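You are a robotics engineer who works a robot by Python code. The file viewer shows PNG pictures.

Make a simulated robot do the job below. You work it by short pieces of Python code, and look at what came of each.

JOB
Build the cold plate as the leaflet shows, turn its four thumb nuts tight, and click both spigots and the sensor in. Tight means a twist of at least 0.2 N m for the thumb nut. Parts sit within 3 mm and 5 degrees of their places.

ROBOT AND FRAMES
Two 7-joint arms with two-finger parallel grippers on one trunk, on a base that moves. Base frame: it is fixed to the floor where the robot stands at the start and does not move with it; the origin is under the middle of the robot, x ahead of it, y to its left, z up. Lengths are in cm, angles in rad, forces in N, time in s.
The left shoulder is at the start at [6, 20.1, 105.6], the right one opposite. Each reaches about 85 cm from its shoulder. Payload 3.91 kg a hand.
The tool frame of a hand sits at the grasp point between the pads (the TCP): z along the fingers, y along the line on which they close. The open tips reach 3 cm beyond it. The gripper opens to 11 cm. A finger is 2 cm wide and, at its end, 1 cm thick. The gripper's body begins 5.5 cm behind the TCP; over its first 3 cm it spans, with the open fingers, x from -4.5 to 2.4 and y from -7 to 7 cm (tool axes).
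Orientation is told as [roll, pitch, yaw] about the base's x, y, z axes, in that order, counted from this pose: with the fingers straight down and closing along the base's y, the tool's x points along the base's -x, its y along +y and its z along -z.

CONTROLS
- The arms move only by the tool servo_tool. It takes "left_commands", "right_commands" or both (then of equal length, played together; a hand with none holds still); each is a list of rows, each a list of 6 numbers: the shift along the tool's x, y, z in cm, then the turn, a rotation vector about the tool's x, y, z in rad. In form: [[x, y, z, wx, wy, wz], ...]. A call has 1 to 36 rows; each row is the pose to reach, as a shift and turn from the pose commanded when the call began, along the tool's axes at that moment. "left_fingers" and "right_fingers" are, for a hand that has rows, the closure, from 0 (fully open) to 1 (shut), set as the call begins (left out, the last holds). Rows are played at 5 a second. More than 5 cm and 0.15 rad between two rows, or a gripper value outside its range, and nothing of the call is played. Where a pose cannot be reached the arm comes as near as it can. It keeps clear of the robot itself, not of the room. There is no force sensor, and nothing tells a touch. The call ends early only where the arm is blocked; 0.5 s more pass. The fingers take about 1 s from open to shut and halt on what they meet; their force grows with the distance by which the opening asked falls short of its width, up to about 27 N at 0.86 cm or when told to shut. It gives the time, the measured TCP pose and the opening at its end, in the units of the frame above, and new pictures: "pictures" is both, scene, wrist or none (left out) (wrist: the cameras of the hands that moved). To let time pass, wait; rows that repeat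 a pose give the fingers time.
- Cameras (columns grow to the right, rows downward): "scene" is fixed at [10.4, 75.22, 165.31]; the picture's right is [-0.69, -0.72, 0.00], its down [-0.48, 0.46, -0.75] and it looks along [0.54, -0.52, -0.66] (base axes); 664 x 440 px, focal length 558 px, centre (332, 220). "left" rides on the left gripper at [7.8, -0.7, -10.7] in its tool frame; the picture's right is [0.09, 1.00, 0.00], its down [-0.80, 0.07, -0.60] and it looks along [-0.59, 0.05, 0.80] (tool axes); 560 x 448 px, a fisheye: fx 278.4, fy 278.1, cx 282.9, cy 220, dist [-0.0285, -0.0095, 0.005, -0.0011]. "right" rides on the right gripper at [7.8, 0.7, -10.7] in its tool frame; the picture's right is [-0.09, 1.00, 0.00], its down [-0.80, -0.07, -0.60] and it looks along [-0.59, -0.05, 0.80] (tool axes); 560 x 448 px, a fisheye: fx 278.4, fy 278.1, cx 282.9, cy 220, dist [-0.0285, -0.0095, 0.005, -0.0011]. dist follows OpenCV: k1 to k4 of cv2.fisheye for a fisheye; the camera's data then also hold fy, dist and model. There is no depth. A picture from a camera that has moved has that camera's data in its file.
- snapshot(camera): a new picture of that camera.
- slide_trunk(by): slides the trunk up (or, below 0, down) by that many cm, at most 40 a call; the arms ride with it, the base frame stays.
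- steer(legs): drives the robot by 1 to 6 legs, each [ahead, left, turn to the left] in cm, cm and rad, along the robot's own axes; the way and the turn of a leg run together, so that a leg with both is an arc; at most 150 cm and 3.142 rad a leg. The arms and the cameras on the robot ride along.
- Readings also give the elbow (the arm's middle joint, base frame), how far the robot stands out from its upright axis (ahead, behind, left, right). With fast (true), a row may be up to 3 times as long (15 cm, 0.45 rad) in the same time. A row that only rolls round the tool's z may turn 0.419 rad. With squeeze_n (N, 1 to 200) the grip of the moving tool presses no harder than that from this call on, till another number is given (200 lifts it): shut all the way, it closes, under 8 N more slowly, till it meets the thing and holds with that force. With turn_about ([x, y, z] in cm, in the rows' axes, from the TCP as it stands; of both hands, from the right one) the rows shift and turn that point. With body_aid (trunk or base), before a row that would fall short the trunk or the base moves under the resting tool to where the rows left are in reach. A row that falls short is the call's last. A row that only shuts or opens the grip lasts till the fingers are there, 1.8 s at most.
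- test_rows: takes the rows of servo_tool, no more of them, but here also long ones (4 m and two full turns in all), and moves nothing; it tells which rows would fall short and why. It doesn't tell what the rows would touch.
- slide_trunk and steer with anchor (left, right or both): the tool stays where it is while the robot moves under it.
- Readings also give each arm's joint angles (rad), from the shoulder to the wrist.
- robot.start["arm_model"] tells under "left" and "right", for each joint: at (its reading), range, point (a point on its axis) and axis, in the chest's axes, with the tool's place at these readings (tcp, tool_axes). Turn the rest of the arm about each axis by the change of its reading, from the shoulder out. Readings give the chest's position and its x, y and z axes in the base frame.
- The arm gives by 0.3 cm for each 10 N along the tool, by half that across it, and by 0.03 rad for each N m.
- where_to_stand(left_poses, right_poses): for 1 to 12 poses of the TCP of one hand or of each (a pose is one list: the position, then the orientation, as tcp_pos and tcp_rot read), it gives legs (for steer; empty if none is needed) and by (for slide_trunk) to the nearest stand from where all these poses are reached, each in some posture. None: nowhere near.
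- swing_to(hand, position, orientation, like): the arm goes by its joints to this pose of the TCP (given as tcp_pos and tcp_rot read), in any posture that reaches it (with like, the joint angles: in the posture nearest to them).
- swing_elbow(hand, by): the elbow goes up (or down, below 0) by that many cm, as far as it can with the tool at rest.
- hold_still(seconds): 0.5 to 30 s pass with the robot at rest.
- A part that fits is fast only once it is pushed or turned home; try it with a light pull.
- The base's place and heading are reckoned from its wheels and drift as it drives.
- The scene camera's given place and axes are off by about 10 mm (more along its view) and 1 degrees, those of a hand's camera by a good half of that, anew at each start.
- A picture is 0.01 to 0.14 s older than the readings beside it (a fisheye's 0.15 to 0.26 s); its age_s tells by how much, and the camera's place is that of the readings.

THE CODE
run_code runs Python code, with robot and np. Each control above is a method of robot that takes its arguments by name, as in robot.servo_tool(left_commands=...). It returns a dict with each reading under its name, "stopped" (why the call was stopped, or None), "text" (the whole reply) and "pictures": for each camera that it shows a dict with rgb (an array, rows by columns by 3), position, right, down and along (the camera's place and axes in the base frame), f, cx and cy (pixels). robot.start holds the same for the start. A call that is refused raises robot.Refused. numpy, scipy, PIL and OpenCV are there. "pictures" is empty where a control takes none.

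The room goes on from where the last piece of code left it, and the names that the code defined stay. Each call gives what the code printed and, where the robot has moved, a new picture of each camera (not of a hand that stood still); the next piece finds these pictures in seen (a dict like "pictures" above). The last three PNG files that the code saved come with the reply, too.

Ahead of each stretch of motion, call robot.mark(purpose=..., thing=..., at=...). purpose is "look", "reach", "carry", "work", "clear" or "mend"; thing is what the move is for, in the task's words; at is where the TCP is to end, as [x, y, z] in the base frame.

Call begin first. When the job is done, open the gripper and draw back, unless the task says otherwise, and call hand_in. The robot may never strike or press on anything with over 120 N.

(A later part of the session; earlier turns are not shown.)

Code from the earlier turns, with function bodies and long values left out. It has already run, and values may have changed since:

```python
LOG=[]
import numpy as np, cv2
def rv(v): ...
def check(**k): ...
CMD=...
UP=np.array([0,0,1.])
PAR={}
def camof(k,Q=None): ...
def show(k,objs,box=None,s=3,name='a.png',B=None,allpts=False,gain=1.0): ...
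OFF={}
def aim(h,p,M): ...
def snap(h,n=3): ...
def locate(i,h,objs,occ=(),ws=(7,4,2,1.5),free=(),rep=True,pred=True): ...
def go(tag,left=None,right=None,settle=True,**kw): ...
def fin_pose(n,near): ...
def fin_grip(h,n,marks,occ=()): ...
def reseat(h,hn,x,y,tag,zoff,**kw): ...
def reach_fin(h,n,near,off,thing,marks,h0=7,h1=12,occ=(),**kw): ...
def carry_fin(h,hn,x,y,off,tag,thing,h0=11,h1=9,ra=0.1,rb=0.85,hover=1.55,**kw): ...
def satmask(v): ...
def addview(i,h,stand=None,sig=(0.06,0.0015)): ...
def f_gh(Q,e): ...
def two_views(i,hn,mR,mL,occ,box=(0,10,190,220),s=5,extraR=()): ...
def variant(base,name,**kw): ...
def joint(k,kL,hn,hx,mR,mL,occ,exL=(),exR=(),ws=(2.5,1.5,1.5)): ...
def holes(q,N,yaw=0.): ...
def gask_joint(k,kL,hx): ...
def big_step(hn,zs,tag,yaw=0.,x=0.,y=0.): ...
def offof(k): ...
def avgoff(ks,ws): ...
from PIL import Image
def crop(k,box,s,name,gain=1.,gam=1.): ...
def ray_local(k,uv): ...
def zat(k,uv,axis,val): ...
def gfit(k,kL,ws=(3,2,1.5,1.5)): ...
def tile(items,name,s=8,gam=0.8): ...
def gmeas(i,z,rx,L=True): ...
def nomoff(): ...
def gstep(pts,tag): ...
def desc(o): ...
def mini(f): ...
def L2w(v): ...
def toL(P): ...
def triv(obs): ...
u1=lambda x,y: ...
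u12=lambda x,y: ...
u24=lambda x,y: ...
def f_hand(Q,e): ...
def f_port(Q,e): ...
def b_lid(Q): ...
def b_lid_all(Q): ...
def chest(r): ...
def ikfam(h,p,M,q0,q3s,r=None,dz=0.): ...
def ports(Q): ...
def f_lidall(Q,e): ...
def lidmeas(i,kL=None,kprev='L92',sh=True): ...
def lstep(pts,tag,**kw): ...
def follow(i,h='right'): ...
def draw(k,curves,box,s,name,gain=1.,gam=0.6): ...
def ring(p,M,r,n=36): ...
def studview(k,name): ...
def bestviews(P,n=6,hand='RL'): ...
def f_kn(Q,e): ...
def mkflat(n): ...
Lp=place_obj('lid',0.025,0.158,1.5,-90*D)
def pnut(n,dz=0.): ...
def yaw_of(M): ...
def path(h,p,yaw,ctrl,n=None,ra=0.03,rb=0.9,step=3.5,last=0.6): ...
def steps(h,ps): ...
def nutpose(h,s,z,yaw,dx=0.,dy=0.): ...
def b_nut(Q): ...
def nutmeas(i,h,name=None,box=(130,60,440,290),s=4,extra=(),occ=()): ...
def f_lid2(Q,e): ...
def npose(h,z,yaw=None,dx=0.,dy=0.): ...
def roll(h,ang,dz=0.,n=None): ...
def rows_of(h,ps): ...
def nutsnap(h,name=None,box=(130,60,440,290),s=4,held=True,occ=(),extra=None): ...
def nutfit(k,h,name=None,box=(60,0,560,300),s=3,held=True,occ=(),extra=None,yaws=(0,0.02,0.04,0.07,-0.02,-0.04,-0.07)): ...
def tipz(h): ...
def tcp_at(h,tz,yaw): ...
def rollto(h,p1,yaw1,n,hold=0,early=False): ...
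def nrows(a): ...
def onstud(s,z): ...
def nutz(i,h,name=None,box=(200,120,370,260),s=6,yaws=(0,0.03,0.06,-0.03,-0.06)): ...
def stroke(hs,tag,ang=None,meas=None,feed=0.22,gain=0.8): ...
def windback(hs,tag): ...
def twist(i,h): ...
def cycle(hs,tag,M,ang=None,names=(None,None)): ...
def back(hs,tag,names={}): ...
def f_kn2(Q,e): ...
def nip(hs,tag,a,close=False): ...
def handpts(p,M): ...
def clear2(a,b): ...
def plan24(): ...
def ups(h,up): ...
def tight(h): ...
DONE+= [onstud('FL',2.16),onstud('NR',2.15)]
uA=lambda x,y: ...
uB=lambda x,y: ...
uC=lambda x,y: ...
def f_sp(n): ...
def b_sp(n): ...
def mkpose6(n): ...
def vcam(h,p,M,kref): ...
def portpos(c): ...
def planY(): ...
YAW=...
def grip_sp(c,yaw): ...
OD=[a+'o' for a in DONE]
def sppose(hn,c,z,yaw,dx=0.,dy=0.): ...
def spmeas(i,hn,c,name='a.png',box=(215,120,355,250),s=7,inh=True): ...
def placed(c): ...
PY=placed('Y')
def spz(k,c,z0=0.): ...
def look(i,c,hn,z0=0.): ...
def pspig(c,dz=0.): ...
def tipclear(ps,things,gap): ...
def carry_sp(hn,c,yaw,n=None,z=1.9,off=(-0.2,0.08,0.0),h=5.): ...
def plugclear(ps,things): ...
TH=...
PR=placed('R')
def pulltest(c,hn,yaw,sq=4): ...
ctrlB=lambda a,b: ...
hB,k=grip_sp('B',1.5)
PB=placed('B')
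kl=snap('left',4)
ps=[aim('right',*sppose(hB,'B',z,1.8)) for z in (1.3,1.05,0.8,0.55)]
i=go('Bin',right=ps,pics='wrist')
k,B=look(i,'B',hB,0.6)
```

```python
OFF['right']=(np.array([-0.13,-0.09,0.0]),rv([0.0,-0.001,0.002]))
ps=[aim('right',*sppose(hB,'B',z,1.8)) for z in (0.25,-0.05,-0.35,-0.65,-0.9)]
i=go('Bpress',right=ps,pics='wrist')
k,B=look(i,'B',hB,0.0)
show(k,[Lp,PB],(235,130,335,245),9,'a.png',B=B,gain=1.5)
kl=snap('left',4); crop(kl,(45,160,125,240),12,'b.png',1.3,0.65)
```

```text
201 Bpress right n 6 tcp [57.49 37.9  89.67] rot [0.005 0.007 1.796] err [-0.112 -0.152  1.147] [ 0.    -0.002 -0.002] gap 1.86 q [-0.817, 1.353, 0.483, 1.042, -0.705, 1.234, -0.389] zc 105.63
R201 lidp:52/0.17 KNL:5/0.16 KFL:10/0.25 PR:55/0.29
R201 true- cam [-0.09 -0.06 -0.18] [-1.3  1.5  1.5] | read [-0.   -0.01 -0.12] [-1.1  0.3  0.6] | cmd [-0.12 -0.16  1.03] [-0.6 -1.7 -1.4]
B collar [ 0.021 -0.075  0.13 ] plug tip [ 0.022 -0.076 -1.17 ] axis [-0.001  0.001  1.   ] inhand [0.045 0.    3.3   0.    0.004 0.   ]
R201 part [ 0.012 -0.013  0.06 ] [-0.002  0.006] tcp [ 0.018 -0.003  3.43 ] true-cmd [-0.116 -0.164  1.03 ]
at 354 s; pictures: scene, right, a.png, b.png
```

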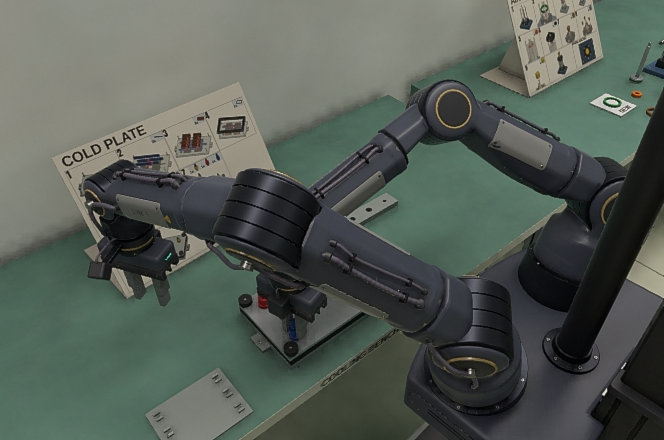

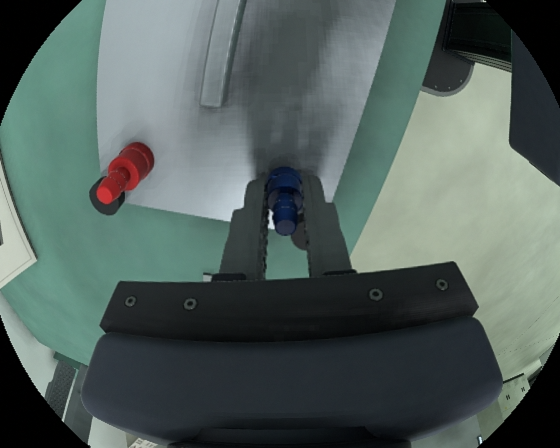

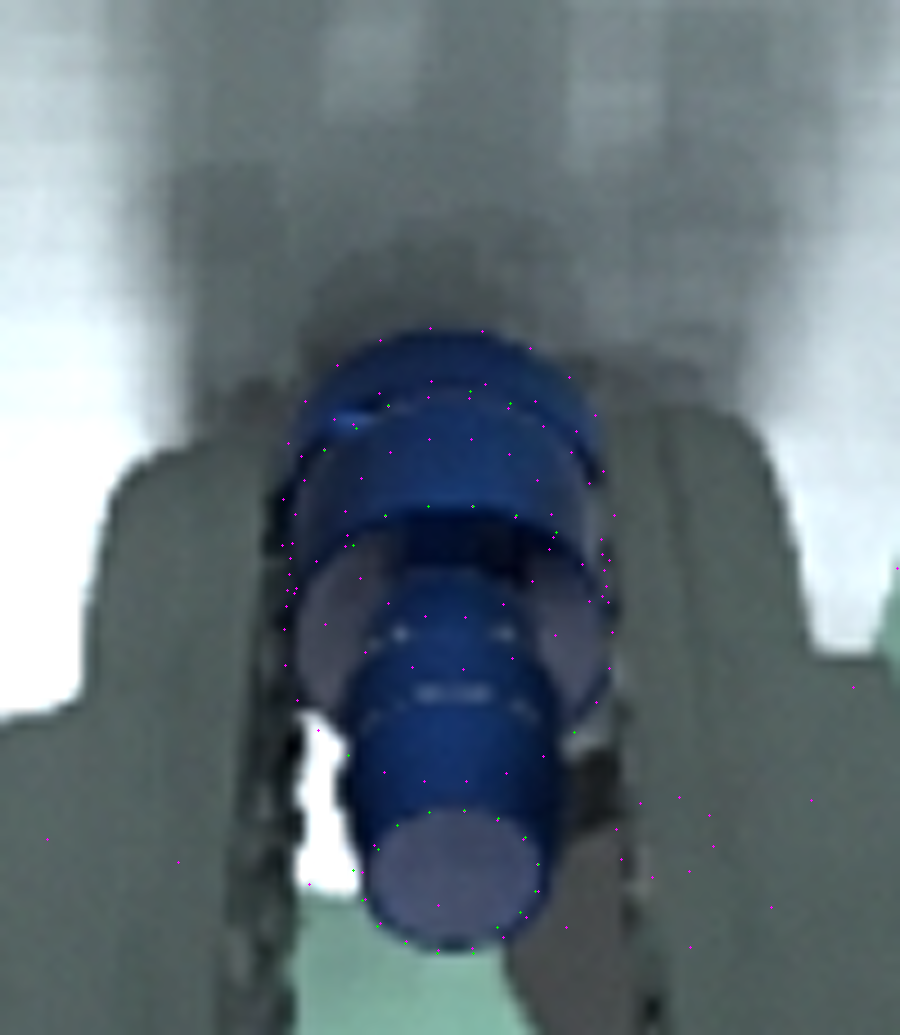

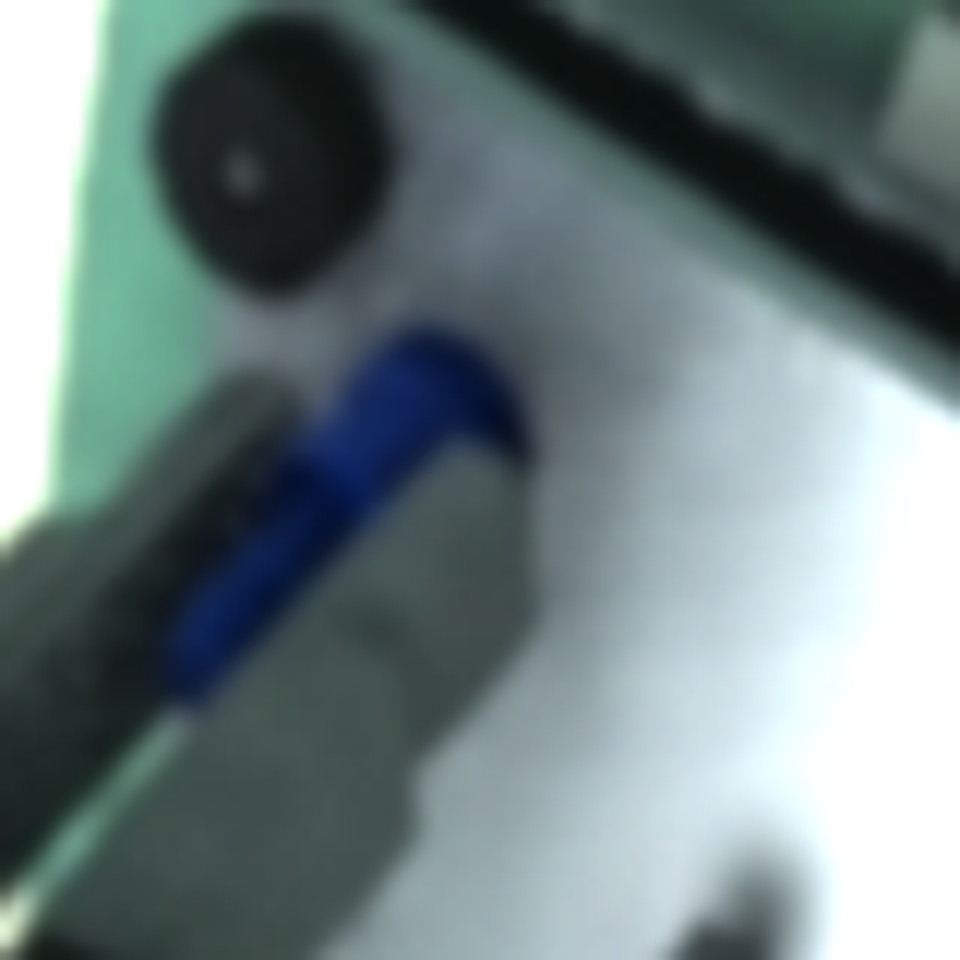

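```python
PAR[hB][2]=3.41
k=pulltest('B',hB,1.8)
crop(k,(235,125,335,240),9,'b.png',1.5,0.6)
```

```text
203 Bease right n 2 tcp [57.49 37.91 89.67] rot [0.006 0.009 1.796] err [-0.112 -0.143  0.187] [-0.002 -0.001 -0.002] gap 1.86 q [-0.817, 1.349, 0.483, 1.044, -0.702, 1.237, -0.389] zc 105.47
204 Bpull right n 7 tcp [57.53 38.17 90.32] rot [0.004 0.008 1.797] err [-0.072  0.117  0.087] [-0.    -0.003 -0.001] gap 1.95 q [-0.822, 1.34, 0.487, 1.037, -0.696, 1.248, -0.393] zc 105.57
R204 lidp:57/0.16 KNL:3/0.26 KFL:22/0.26 PR:55/0.39
R204 true- cam [-0.15 -0.02 -0.11] [-0.6  0.9 -0.4] | read [-0.1  -0.02 -0.1 ] [-0.2  3.   0.3] | cmd [-0.18  0.1  -0.01] [-0.4 -0.2 -0.7]
B collar [-0.064  0.183  0.689] plug tip [-0.065  0.182 -0.611] axis [0.001 0.    1.   ] inhand [0.045 0.    3.41  0.    0.004 0.   ]
R204 part [ 0.006 -0.015  0.041] [-0.004  0.005] tcp [-0.043  0.261  4.099] true-cmd [-0.177  0.099 -0.011]
at 357 s; pictures: scene, right, a.png, b.png
```

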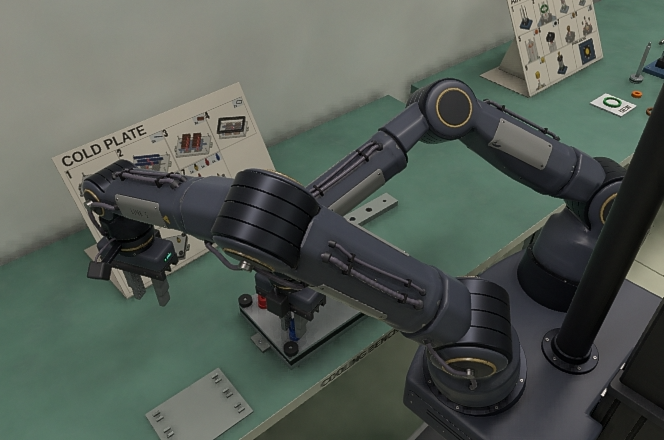

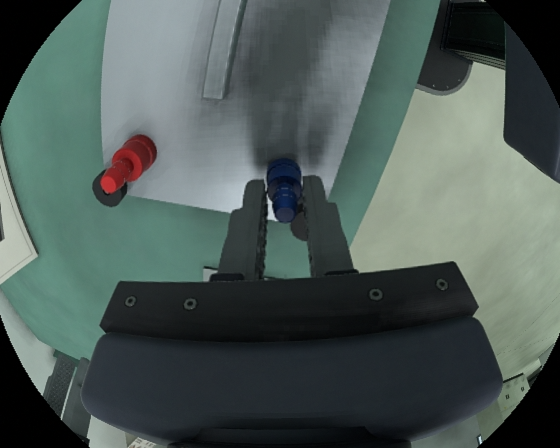

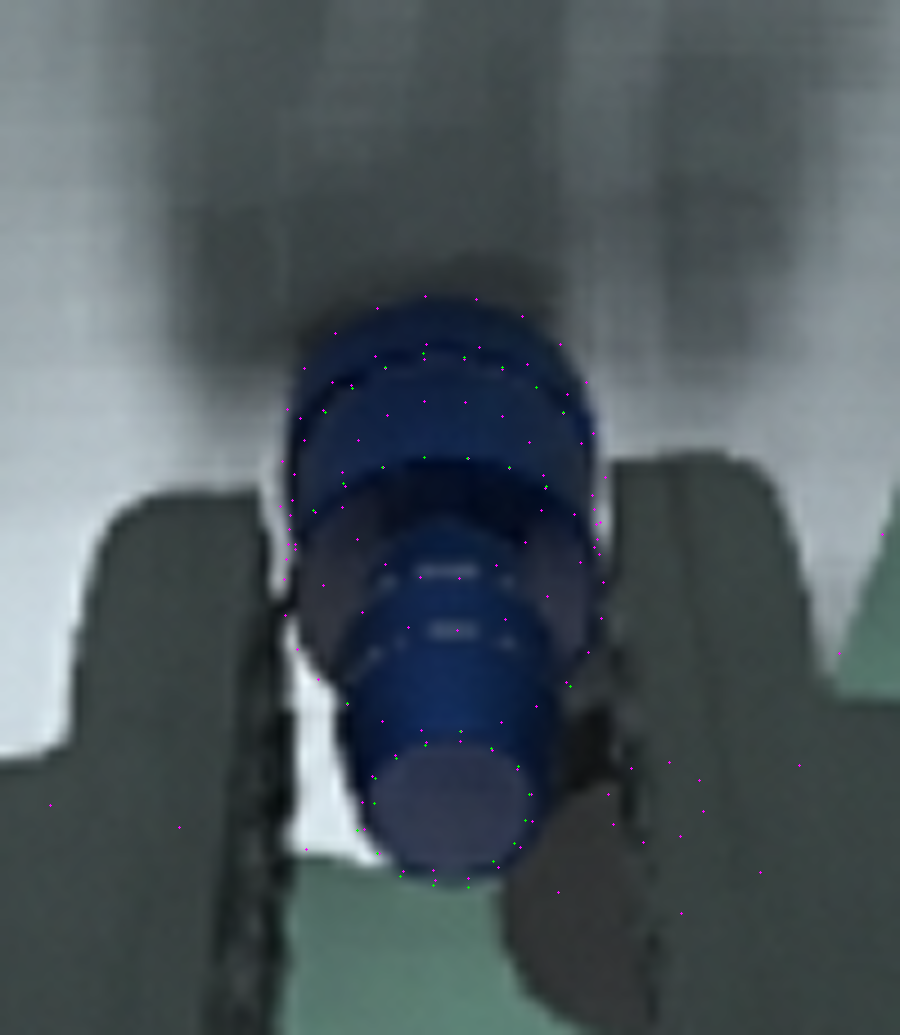

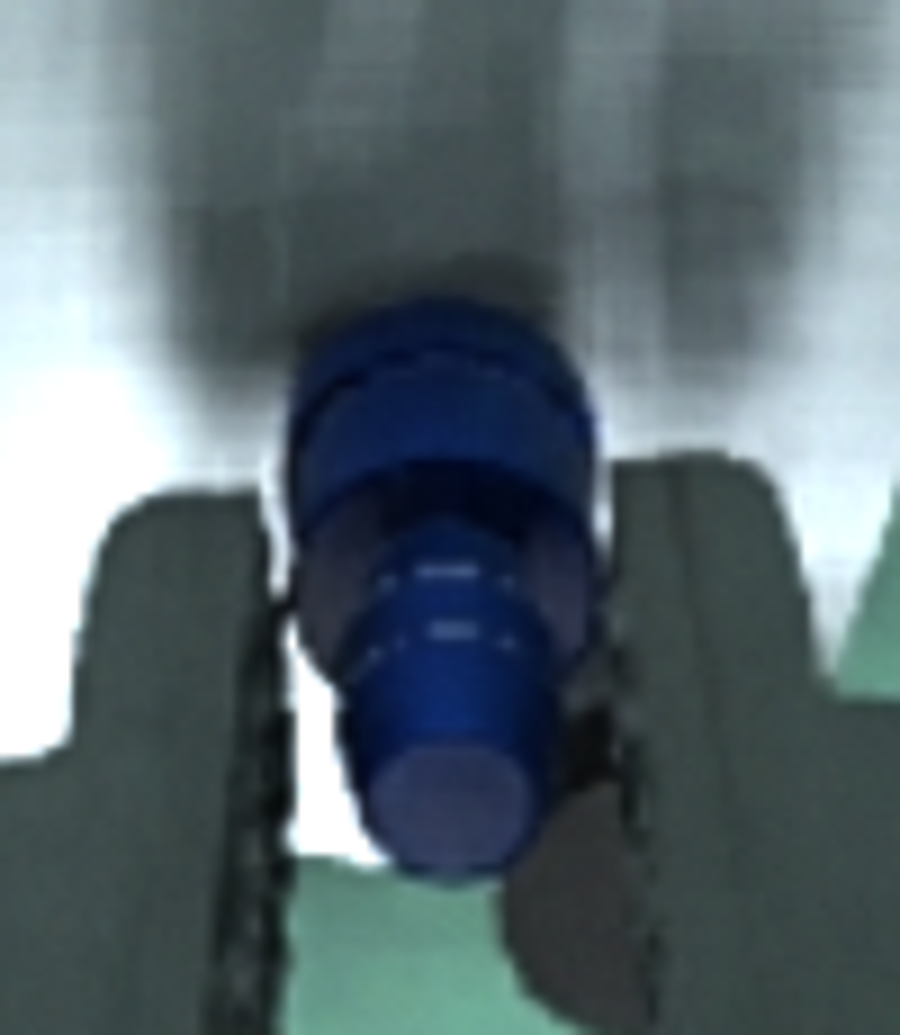

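```python
tile([('R188',(285,178),20),('R201',(285,179),20),('R191',(285,178),20),('R204',(284,172),20)],'a.png',gam=0.5)
from scipy.ndimage import map_coordinates as mc
for k,c in [('R187','R'),('R188','R'),('R191','R'),('R200','B'),('R201','B'),('R204','B')]:
    im=np.asarray(camof(k)['rgb'],float); ch=0 if c=='R' else 2
    col=im[150:240,282:287].mean(1); s=(col[:,ch]-col[:,1])/(col.sum(1)+1)
    thr=0.5*np.median(s[15:25]); j=np.argmax(s>thr); top=150+j-1+(thr-s[j-1])/(s[j]-s[j-1])
    print(k,'port foot row %.2f'%top,' '.join('%d'%v for v in col[int(top)-150:int(top)-150+26,ch]))
for k in ['R197','R198','R200','R201','R204']: spz(k,'R')
```

```text
R187 port foot row 160.35 61 60 66 70 71 70 69 67 67 67 65 66 83 75 73 77 79 81 83 85 84 87 89 88 83 75
R188 port foot row 164.69 59 57 57 61 61 66 70 73 83 76 72 75 78 80 82 83 84 87 89 93 92 71 59 57 57 56
R191 port foot row 164.47 54 53 54 57 58 59 53 47 67 67 66 68 71 73 74 74 74 76 78 77 69 68 63 59 58 58
R200 port foot row 162.58 54 48 53 56 58 59 51 50 50 49 48 59 67 69 70 70 71 72 71 71 72 73 73 71 51 34
R201 port foot row 166.23 49 40 45 48 50 51 47 54 58 59 62 62 62 63 63 64 66 69 72 71 52 33 30 29 29 28
R204 port foot row 157.83 52 46 48 51 53 55 50 60 61 59 59 63 64 65 68 71 73 74 66 41 37 36 36 36 35 45
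R197 part [ 0.002 -0.007  0.009] [ 0.001 -0.006] tcp [-9.401  0.416  5.468] true-cmd [-0.091 -0.193  0.273]
R198 part [-0.014 -0.013 -0.011] [-0.001  0.001] tcp [-9.583  0.841  4.72 ] true-cmd [-0.123 -0.088 -0.005]
R200 part [-0.003 -0.007  0.001] [ 0.002 -0.004] tcp [-9.583  0.765  3.891] true-cmd [-0.138 -0.099  0.066]
R201 part [-0.011 -0.018 -0.004] [ 0.    -0.003] tcp [-9.557  0.705  3.425] true-cmd [-0.116 -0.164  1.03 ]
R204 part [-0.02  -0.015 -0.007] [-0.  0.] tcp [-9.617  0.968  4.094] true-cmd [-0.177  0.099 -0.011]
at 357 s; pictures: a.png
```

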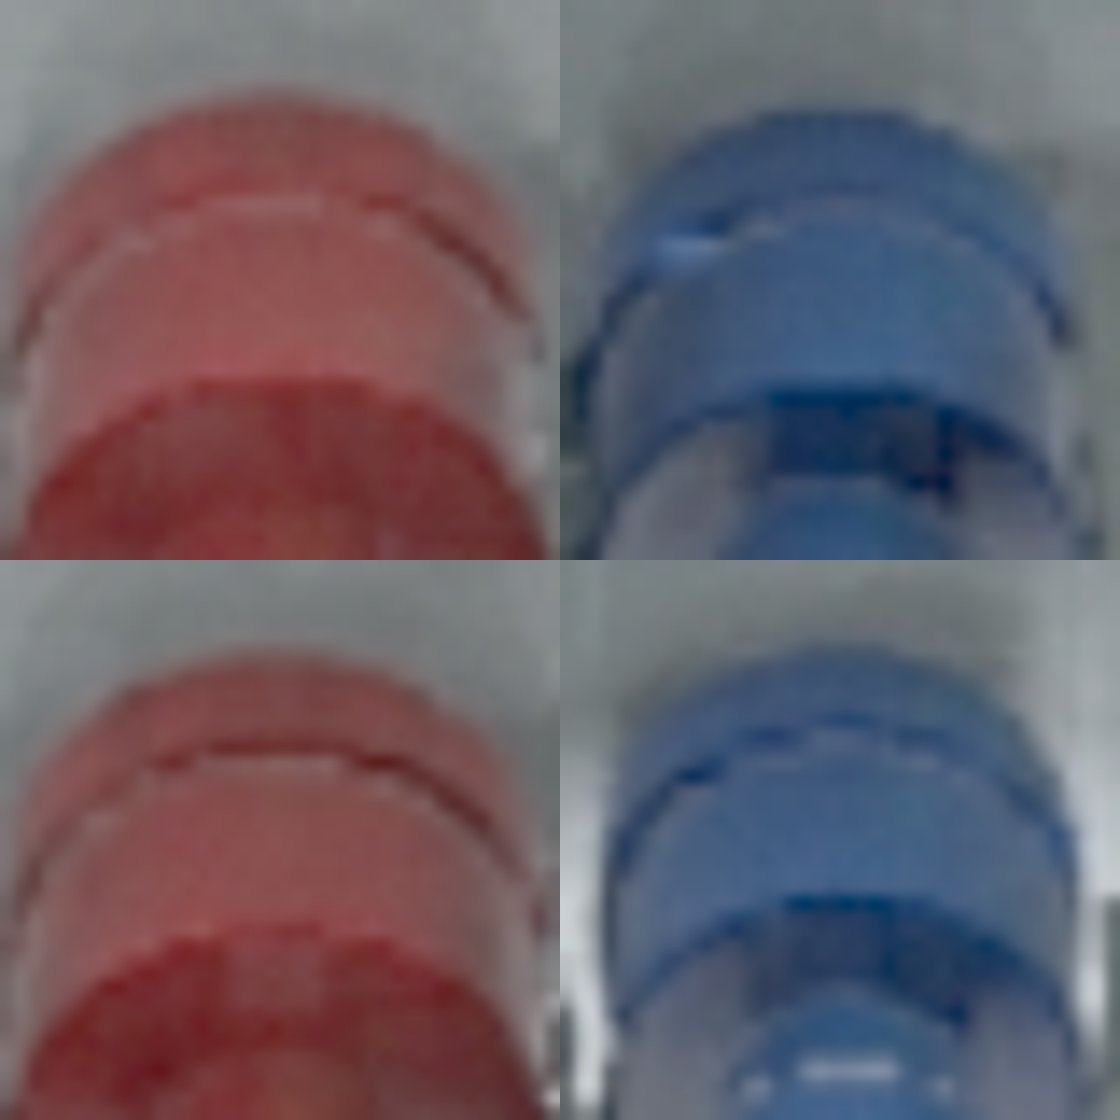

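```python
p0,M0=CMD['right']
pend=np.array([55.,14.,103.])
robot.mark(purpose='clear',thing='blue spigot',at=[float(v) for v in p0+UP*3.8])
pre=[(p0,M0),(p0,M0),(p0+UP*0.7,M0),(p0+UP*2.1,M0),(p0+UP*3.8,M0)]
iBrel=go('Brel',right=pre,rf=3.4,pics='wrist',settle=False)
robot.mark(purpose='clear',thing='the finished cold plate',at=[float(v) for v in pend])
OFF['right']=(np.array([-0.1,0.,0.]),np.eye(3))
ps=path('right',pend,1.5,lambda a,b:[a+UP*5+(b-a)*[0.1,0.1,0],b+(a-b)*[0.4,0.4,0.05]],ra=0.1,rb=0.9,step=3.3,last=1.2)
TH['blue']=(*portpos('B')[:2],89.9,0.65)
print(steps('right',ps),tipclear(ps,TH,8.0),clear2([CMD['left']]*len(ps),ps),check(right=ps))
i=go('Back',right=ps,rf=8.0,pics='both',squeeze_n=200,settle=False); YAW['right']=1.5
OFF['right']=(np.array([-0.17,0.08,0.]),np.eye(3))
k,B=look(iBrel,'B',hB); spz(k,'R'); crop(k,(80,90,340,230),4,'b.png',1.3,0.7)
```

```text
205 Brel right n 5 tcp [57.35 38.11 94.17] rot [0.008 0.009 1.799] err [-0.252  0.057  0.137] [-0.002  0.     0.001] gap 3.37 q [-0.827, 1.297, 0.529, 1.004, -0.695, 1.333, -0.4] zc 105.57
(np.float64(3.392200967693517), np.float64(0.059132327634274985)) (np.float64(3.6868945882483892), 'blue', 0) 7.999545660150332 every row is in reach
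206 Back right n 10 tcp [ 54.75  13.95 103.03] rot [0.004 0.    1.504] err [-0.35 -0.05  0.03] [0.    0.004 0.004] gap 7.95 q [-0.429, 0.553, 0.583, 1.843, -0.522, 1.192, -0.227] zc 105.58
R205 lidp:73/0.20 KNL:10/0.91 KFL:32/0.32 PR:55/0.35
R205 true- cam [-0.07 -0.12 -0.06] [-0.7 -0.1  0.1] | read [ 0.01  0.04 -0.11] [ 0.6 -0.  -2.4] | cmd [-0.24  0.09  0.03] [-1.6  0.5 -1.4]
B collar [-0.13   0.17   4.531] plug tip [-0.132  0.168  3.231] axis [0.001 0.002 1.   ] inhand [0.045 0.    3.41  0.    0.004 0.   ]
R205 part [ 0.006 -0.016  0.054] [-0.001  0.005] tcp [-0.108  0.257  7.941] true-cmd [-0.242  0.094  0.031]
R205 part [-0.008 -0.006 -0.031] [-0.001  0.   ] tcp [-9.682  0.964  7.936] true-cmd [-0.242  0.094  0.031]
at 361 s; pictures: scene, right, b.png
```

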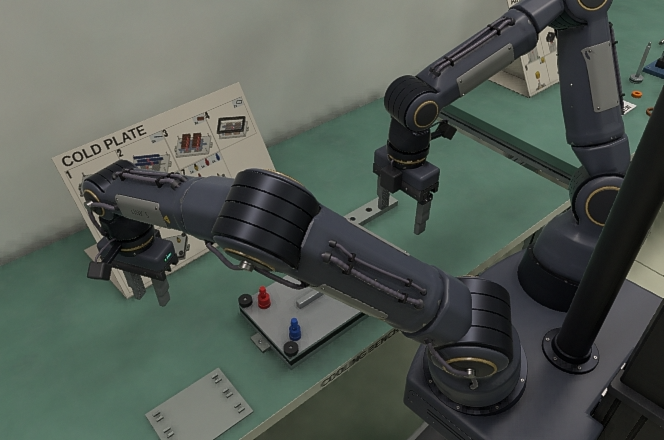

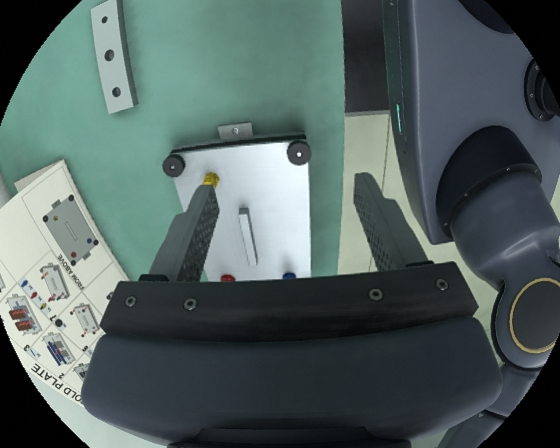

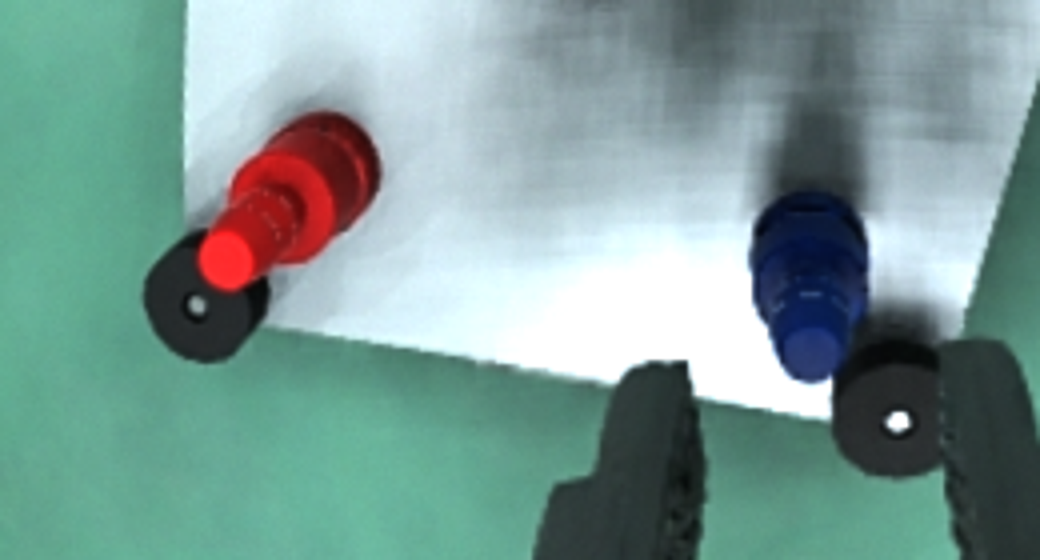

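```python
PAR[PB][:]=np.r_[portpos('B'),0,0]; PAR[PR][:]=np.r_[portpos('R'),0,0]
kl=snap('left',6); il=len(LOG)-1
kl,B,sd=locate(il,'left',[Lp]+DONE,occ=[Lp,PR,PB]+OD,ws=(6,4,2,1.5,1.5))
spz(kl,'R'); spz(kl,'B')
show(kl,[Lp,PR,PB]+DONE,(40,130,220,300),5,'a.png')
kr=snap('right',6); crop(kr,(0,100,340,320),3,'b.png',1.0,0.9)
ks=robot.snapshot(camera='scene')['pictures']['scene']['rgb']
Image.fromarray(ks[60:400,30:420]).resize((1170,1020),Image.BICUBIC).save('c.png')
print(LOG[-1]['r']['left_tcp_pos'],LOG[-1]['r']['right_tcp_pos'],[(a,b) for a,b in LOG[-1]['r'].items() if 'open' in a or 'gap' in a])
```

```text
L207 lidp:84/0.15 KFL:37/0.64 KNR:2/0.94
L207 true- cam [0.04 0.07 0.16] [ 1.7 -0.3  2.9] | read [-0.03 -0.07  0.01] [-0.9 -1.6 -1.5] | cmd [-0.12  0.15  0.2 ] [-3.6  1.5 -2.5]
L207 part [ 0.011  0.008 -0.006] [0.002 0.   ] tcp [ 7.89  16.963 11.07 ] true-cmd [-0.118  0.145  0.198]
L207 part [ 0.014  0.    -0.022] [0.003 0.001] tcp [17.464 16.255 11.074] true-cmd [-0.118  0.145  0.198]
[74.96, 54.22, 97.19] [54.75, 13.95, 103.03] [('left_finger_gap', 3.7), ('right_finger_gap', 7.95)]
at 361 s; pictures: a.png, b.png, c.png
```

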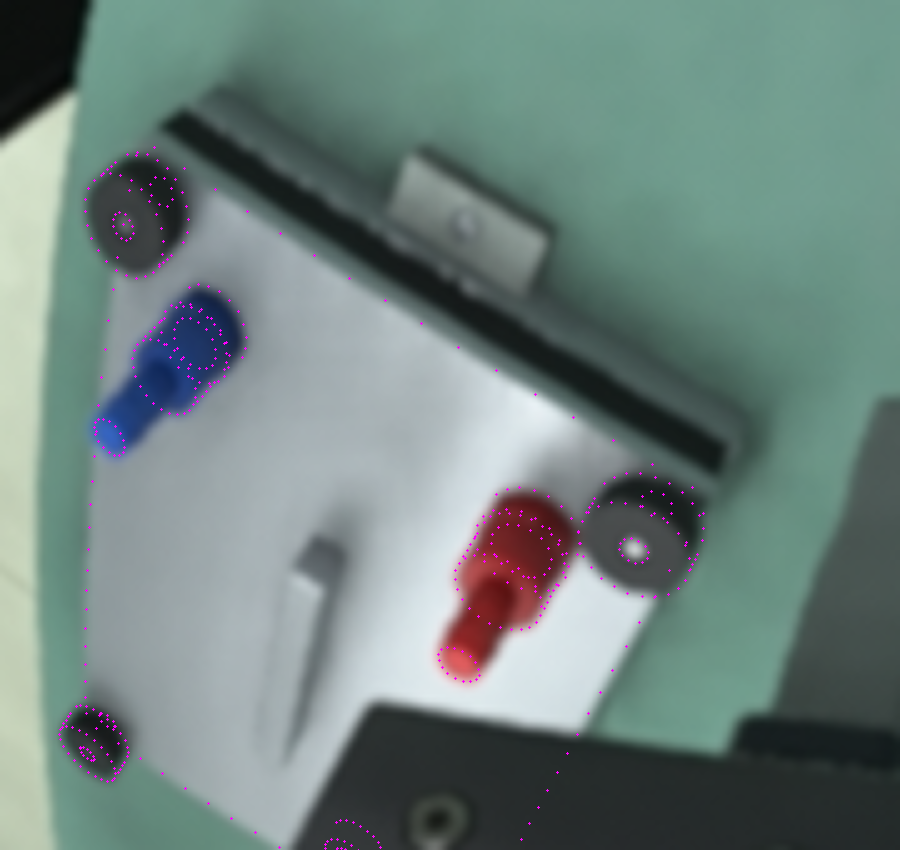

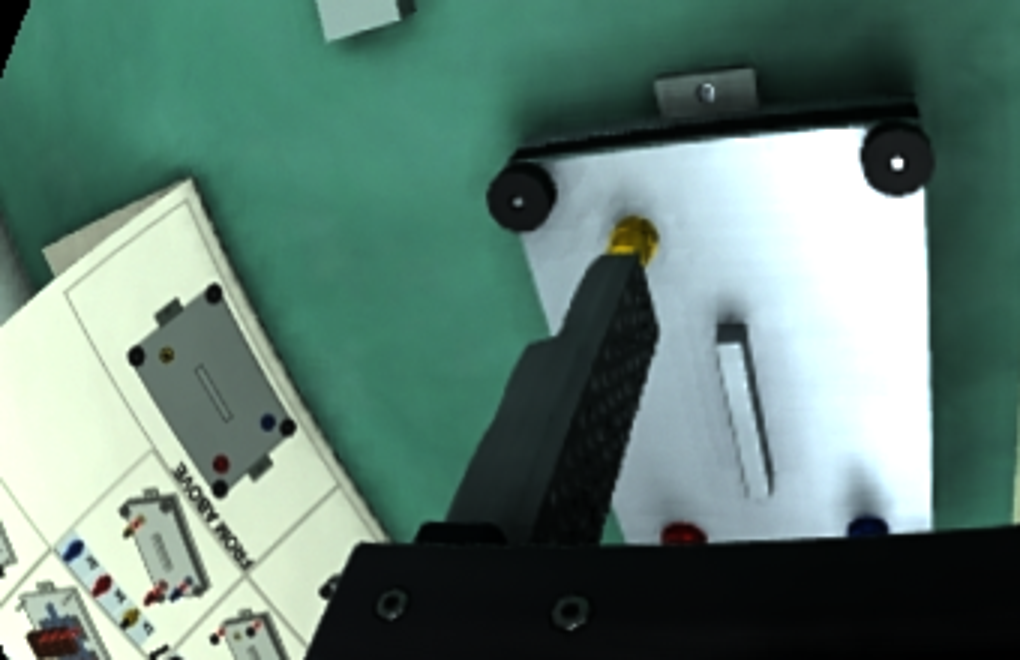

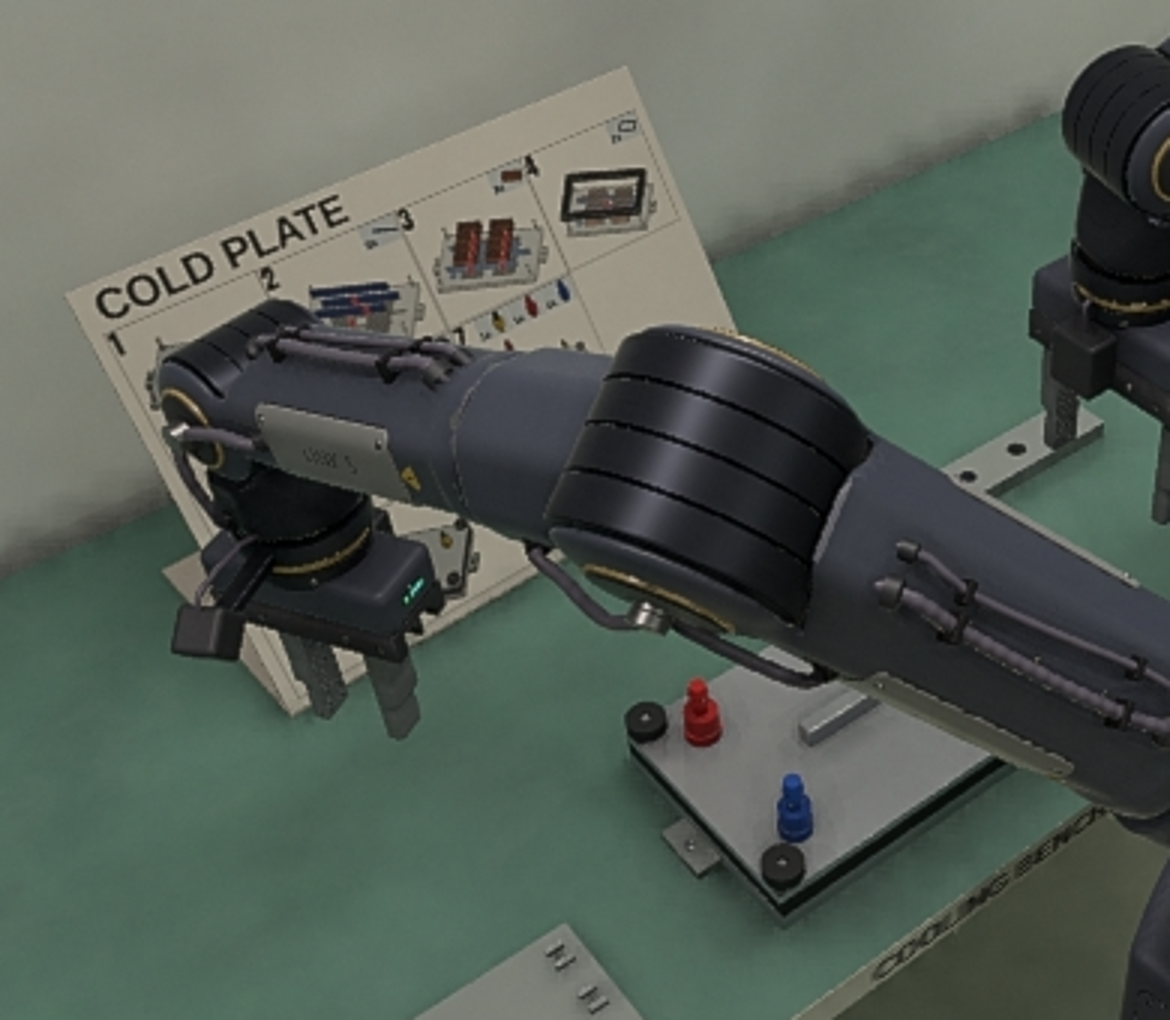

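Request:
hand_in()

```text
Handed in.
```

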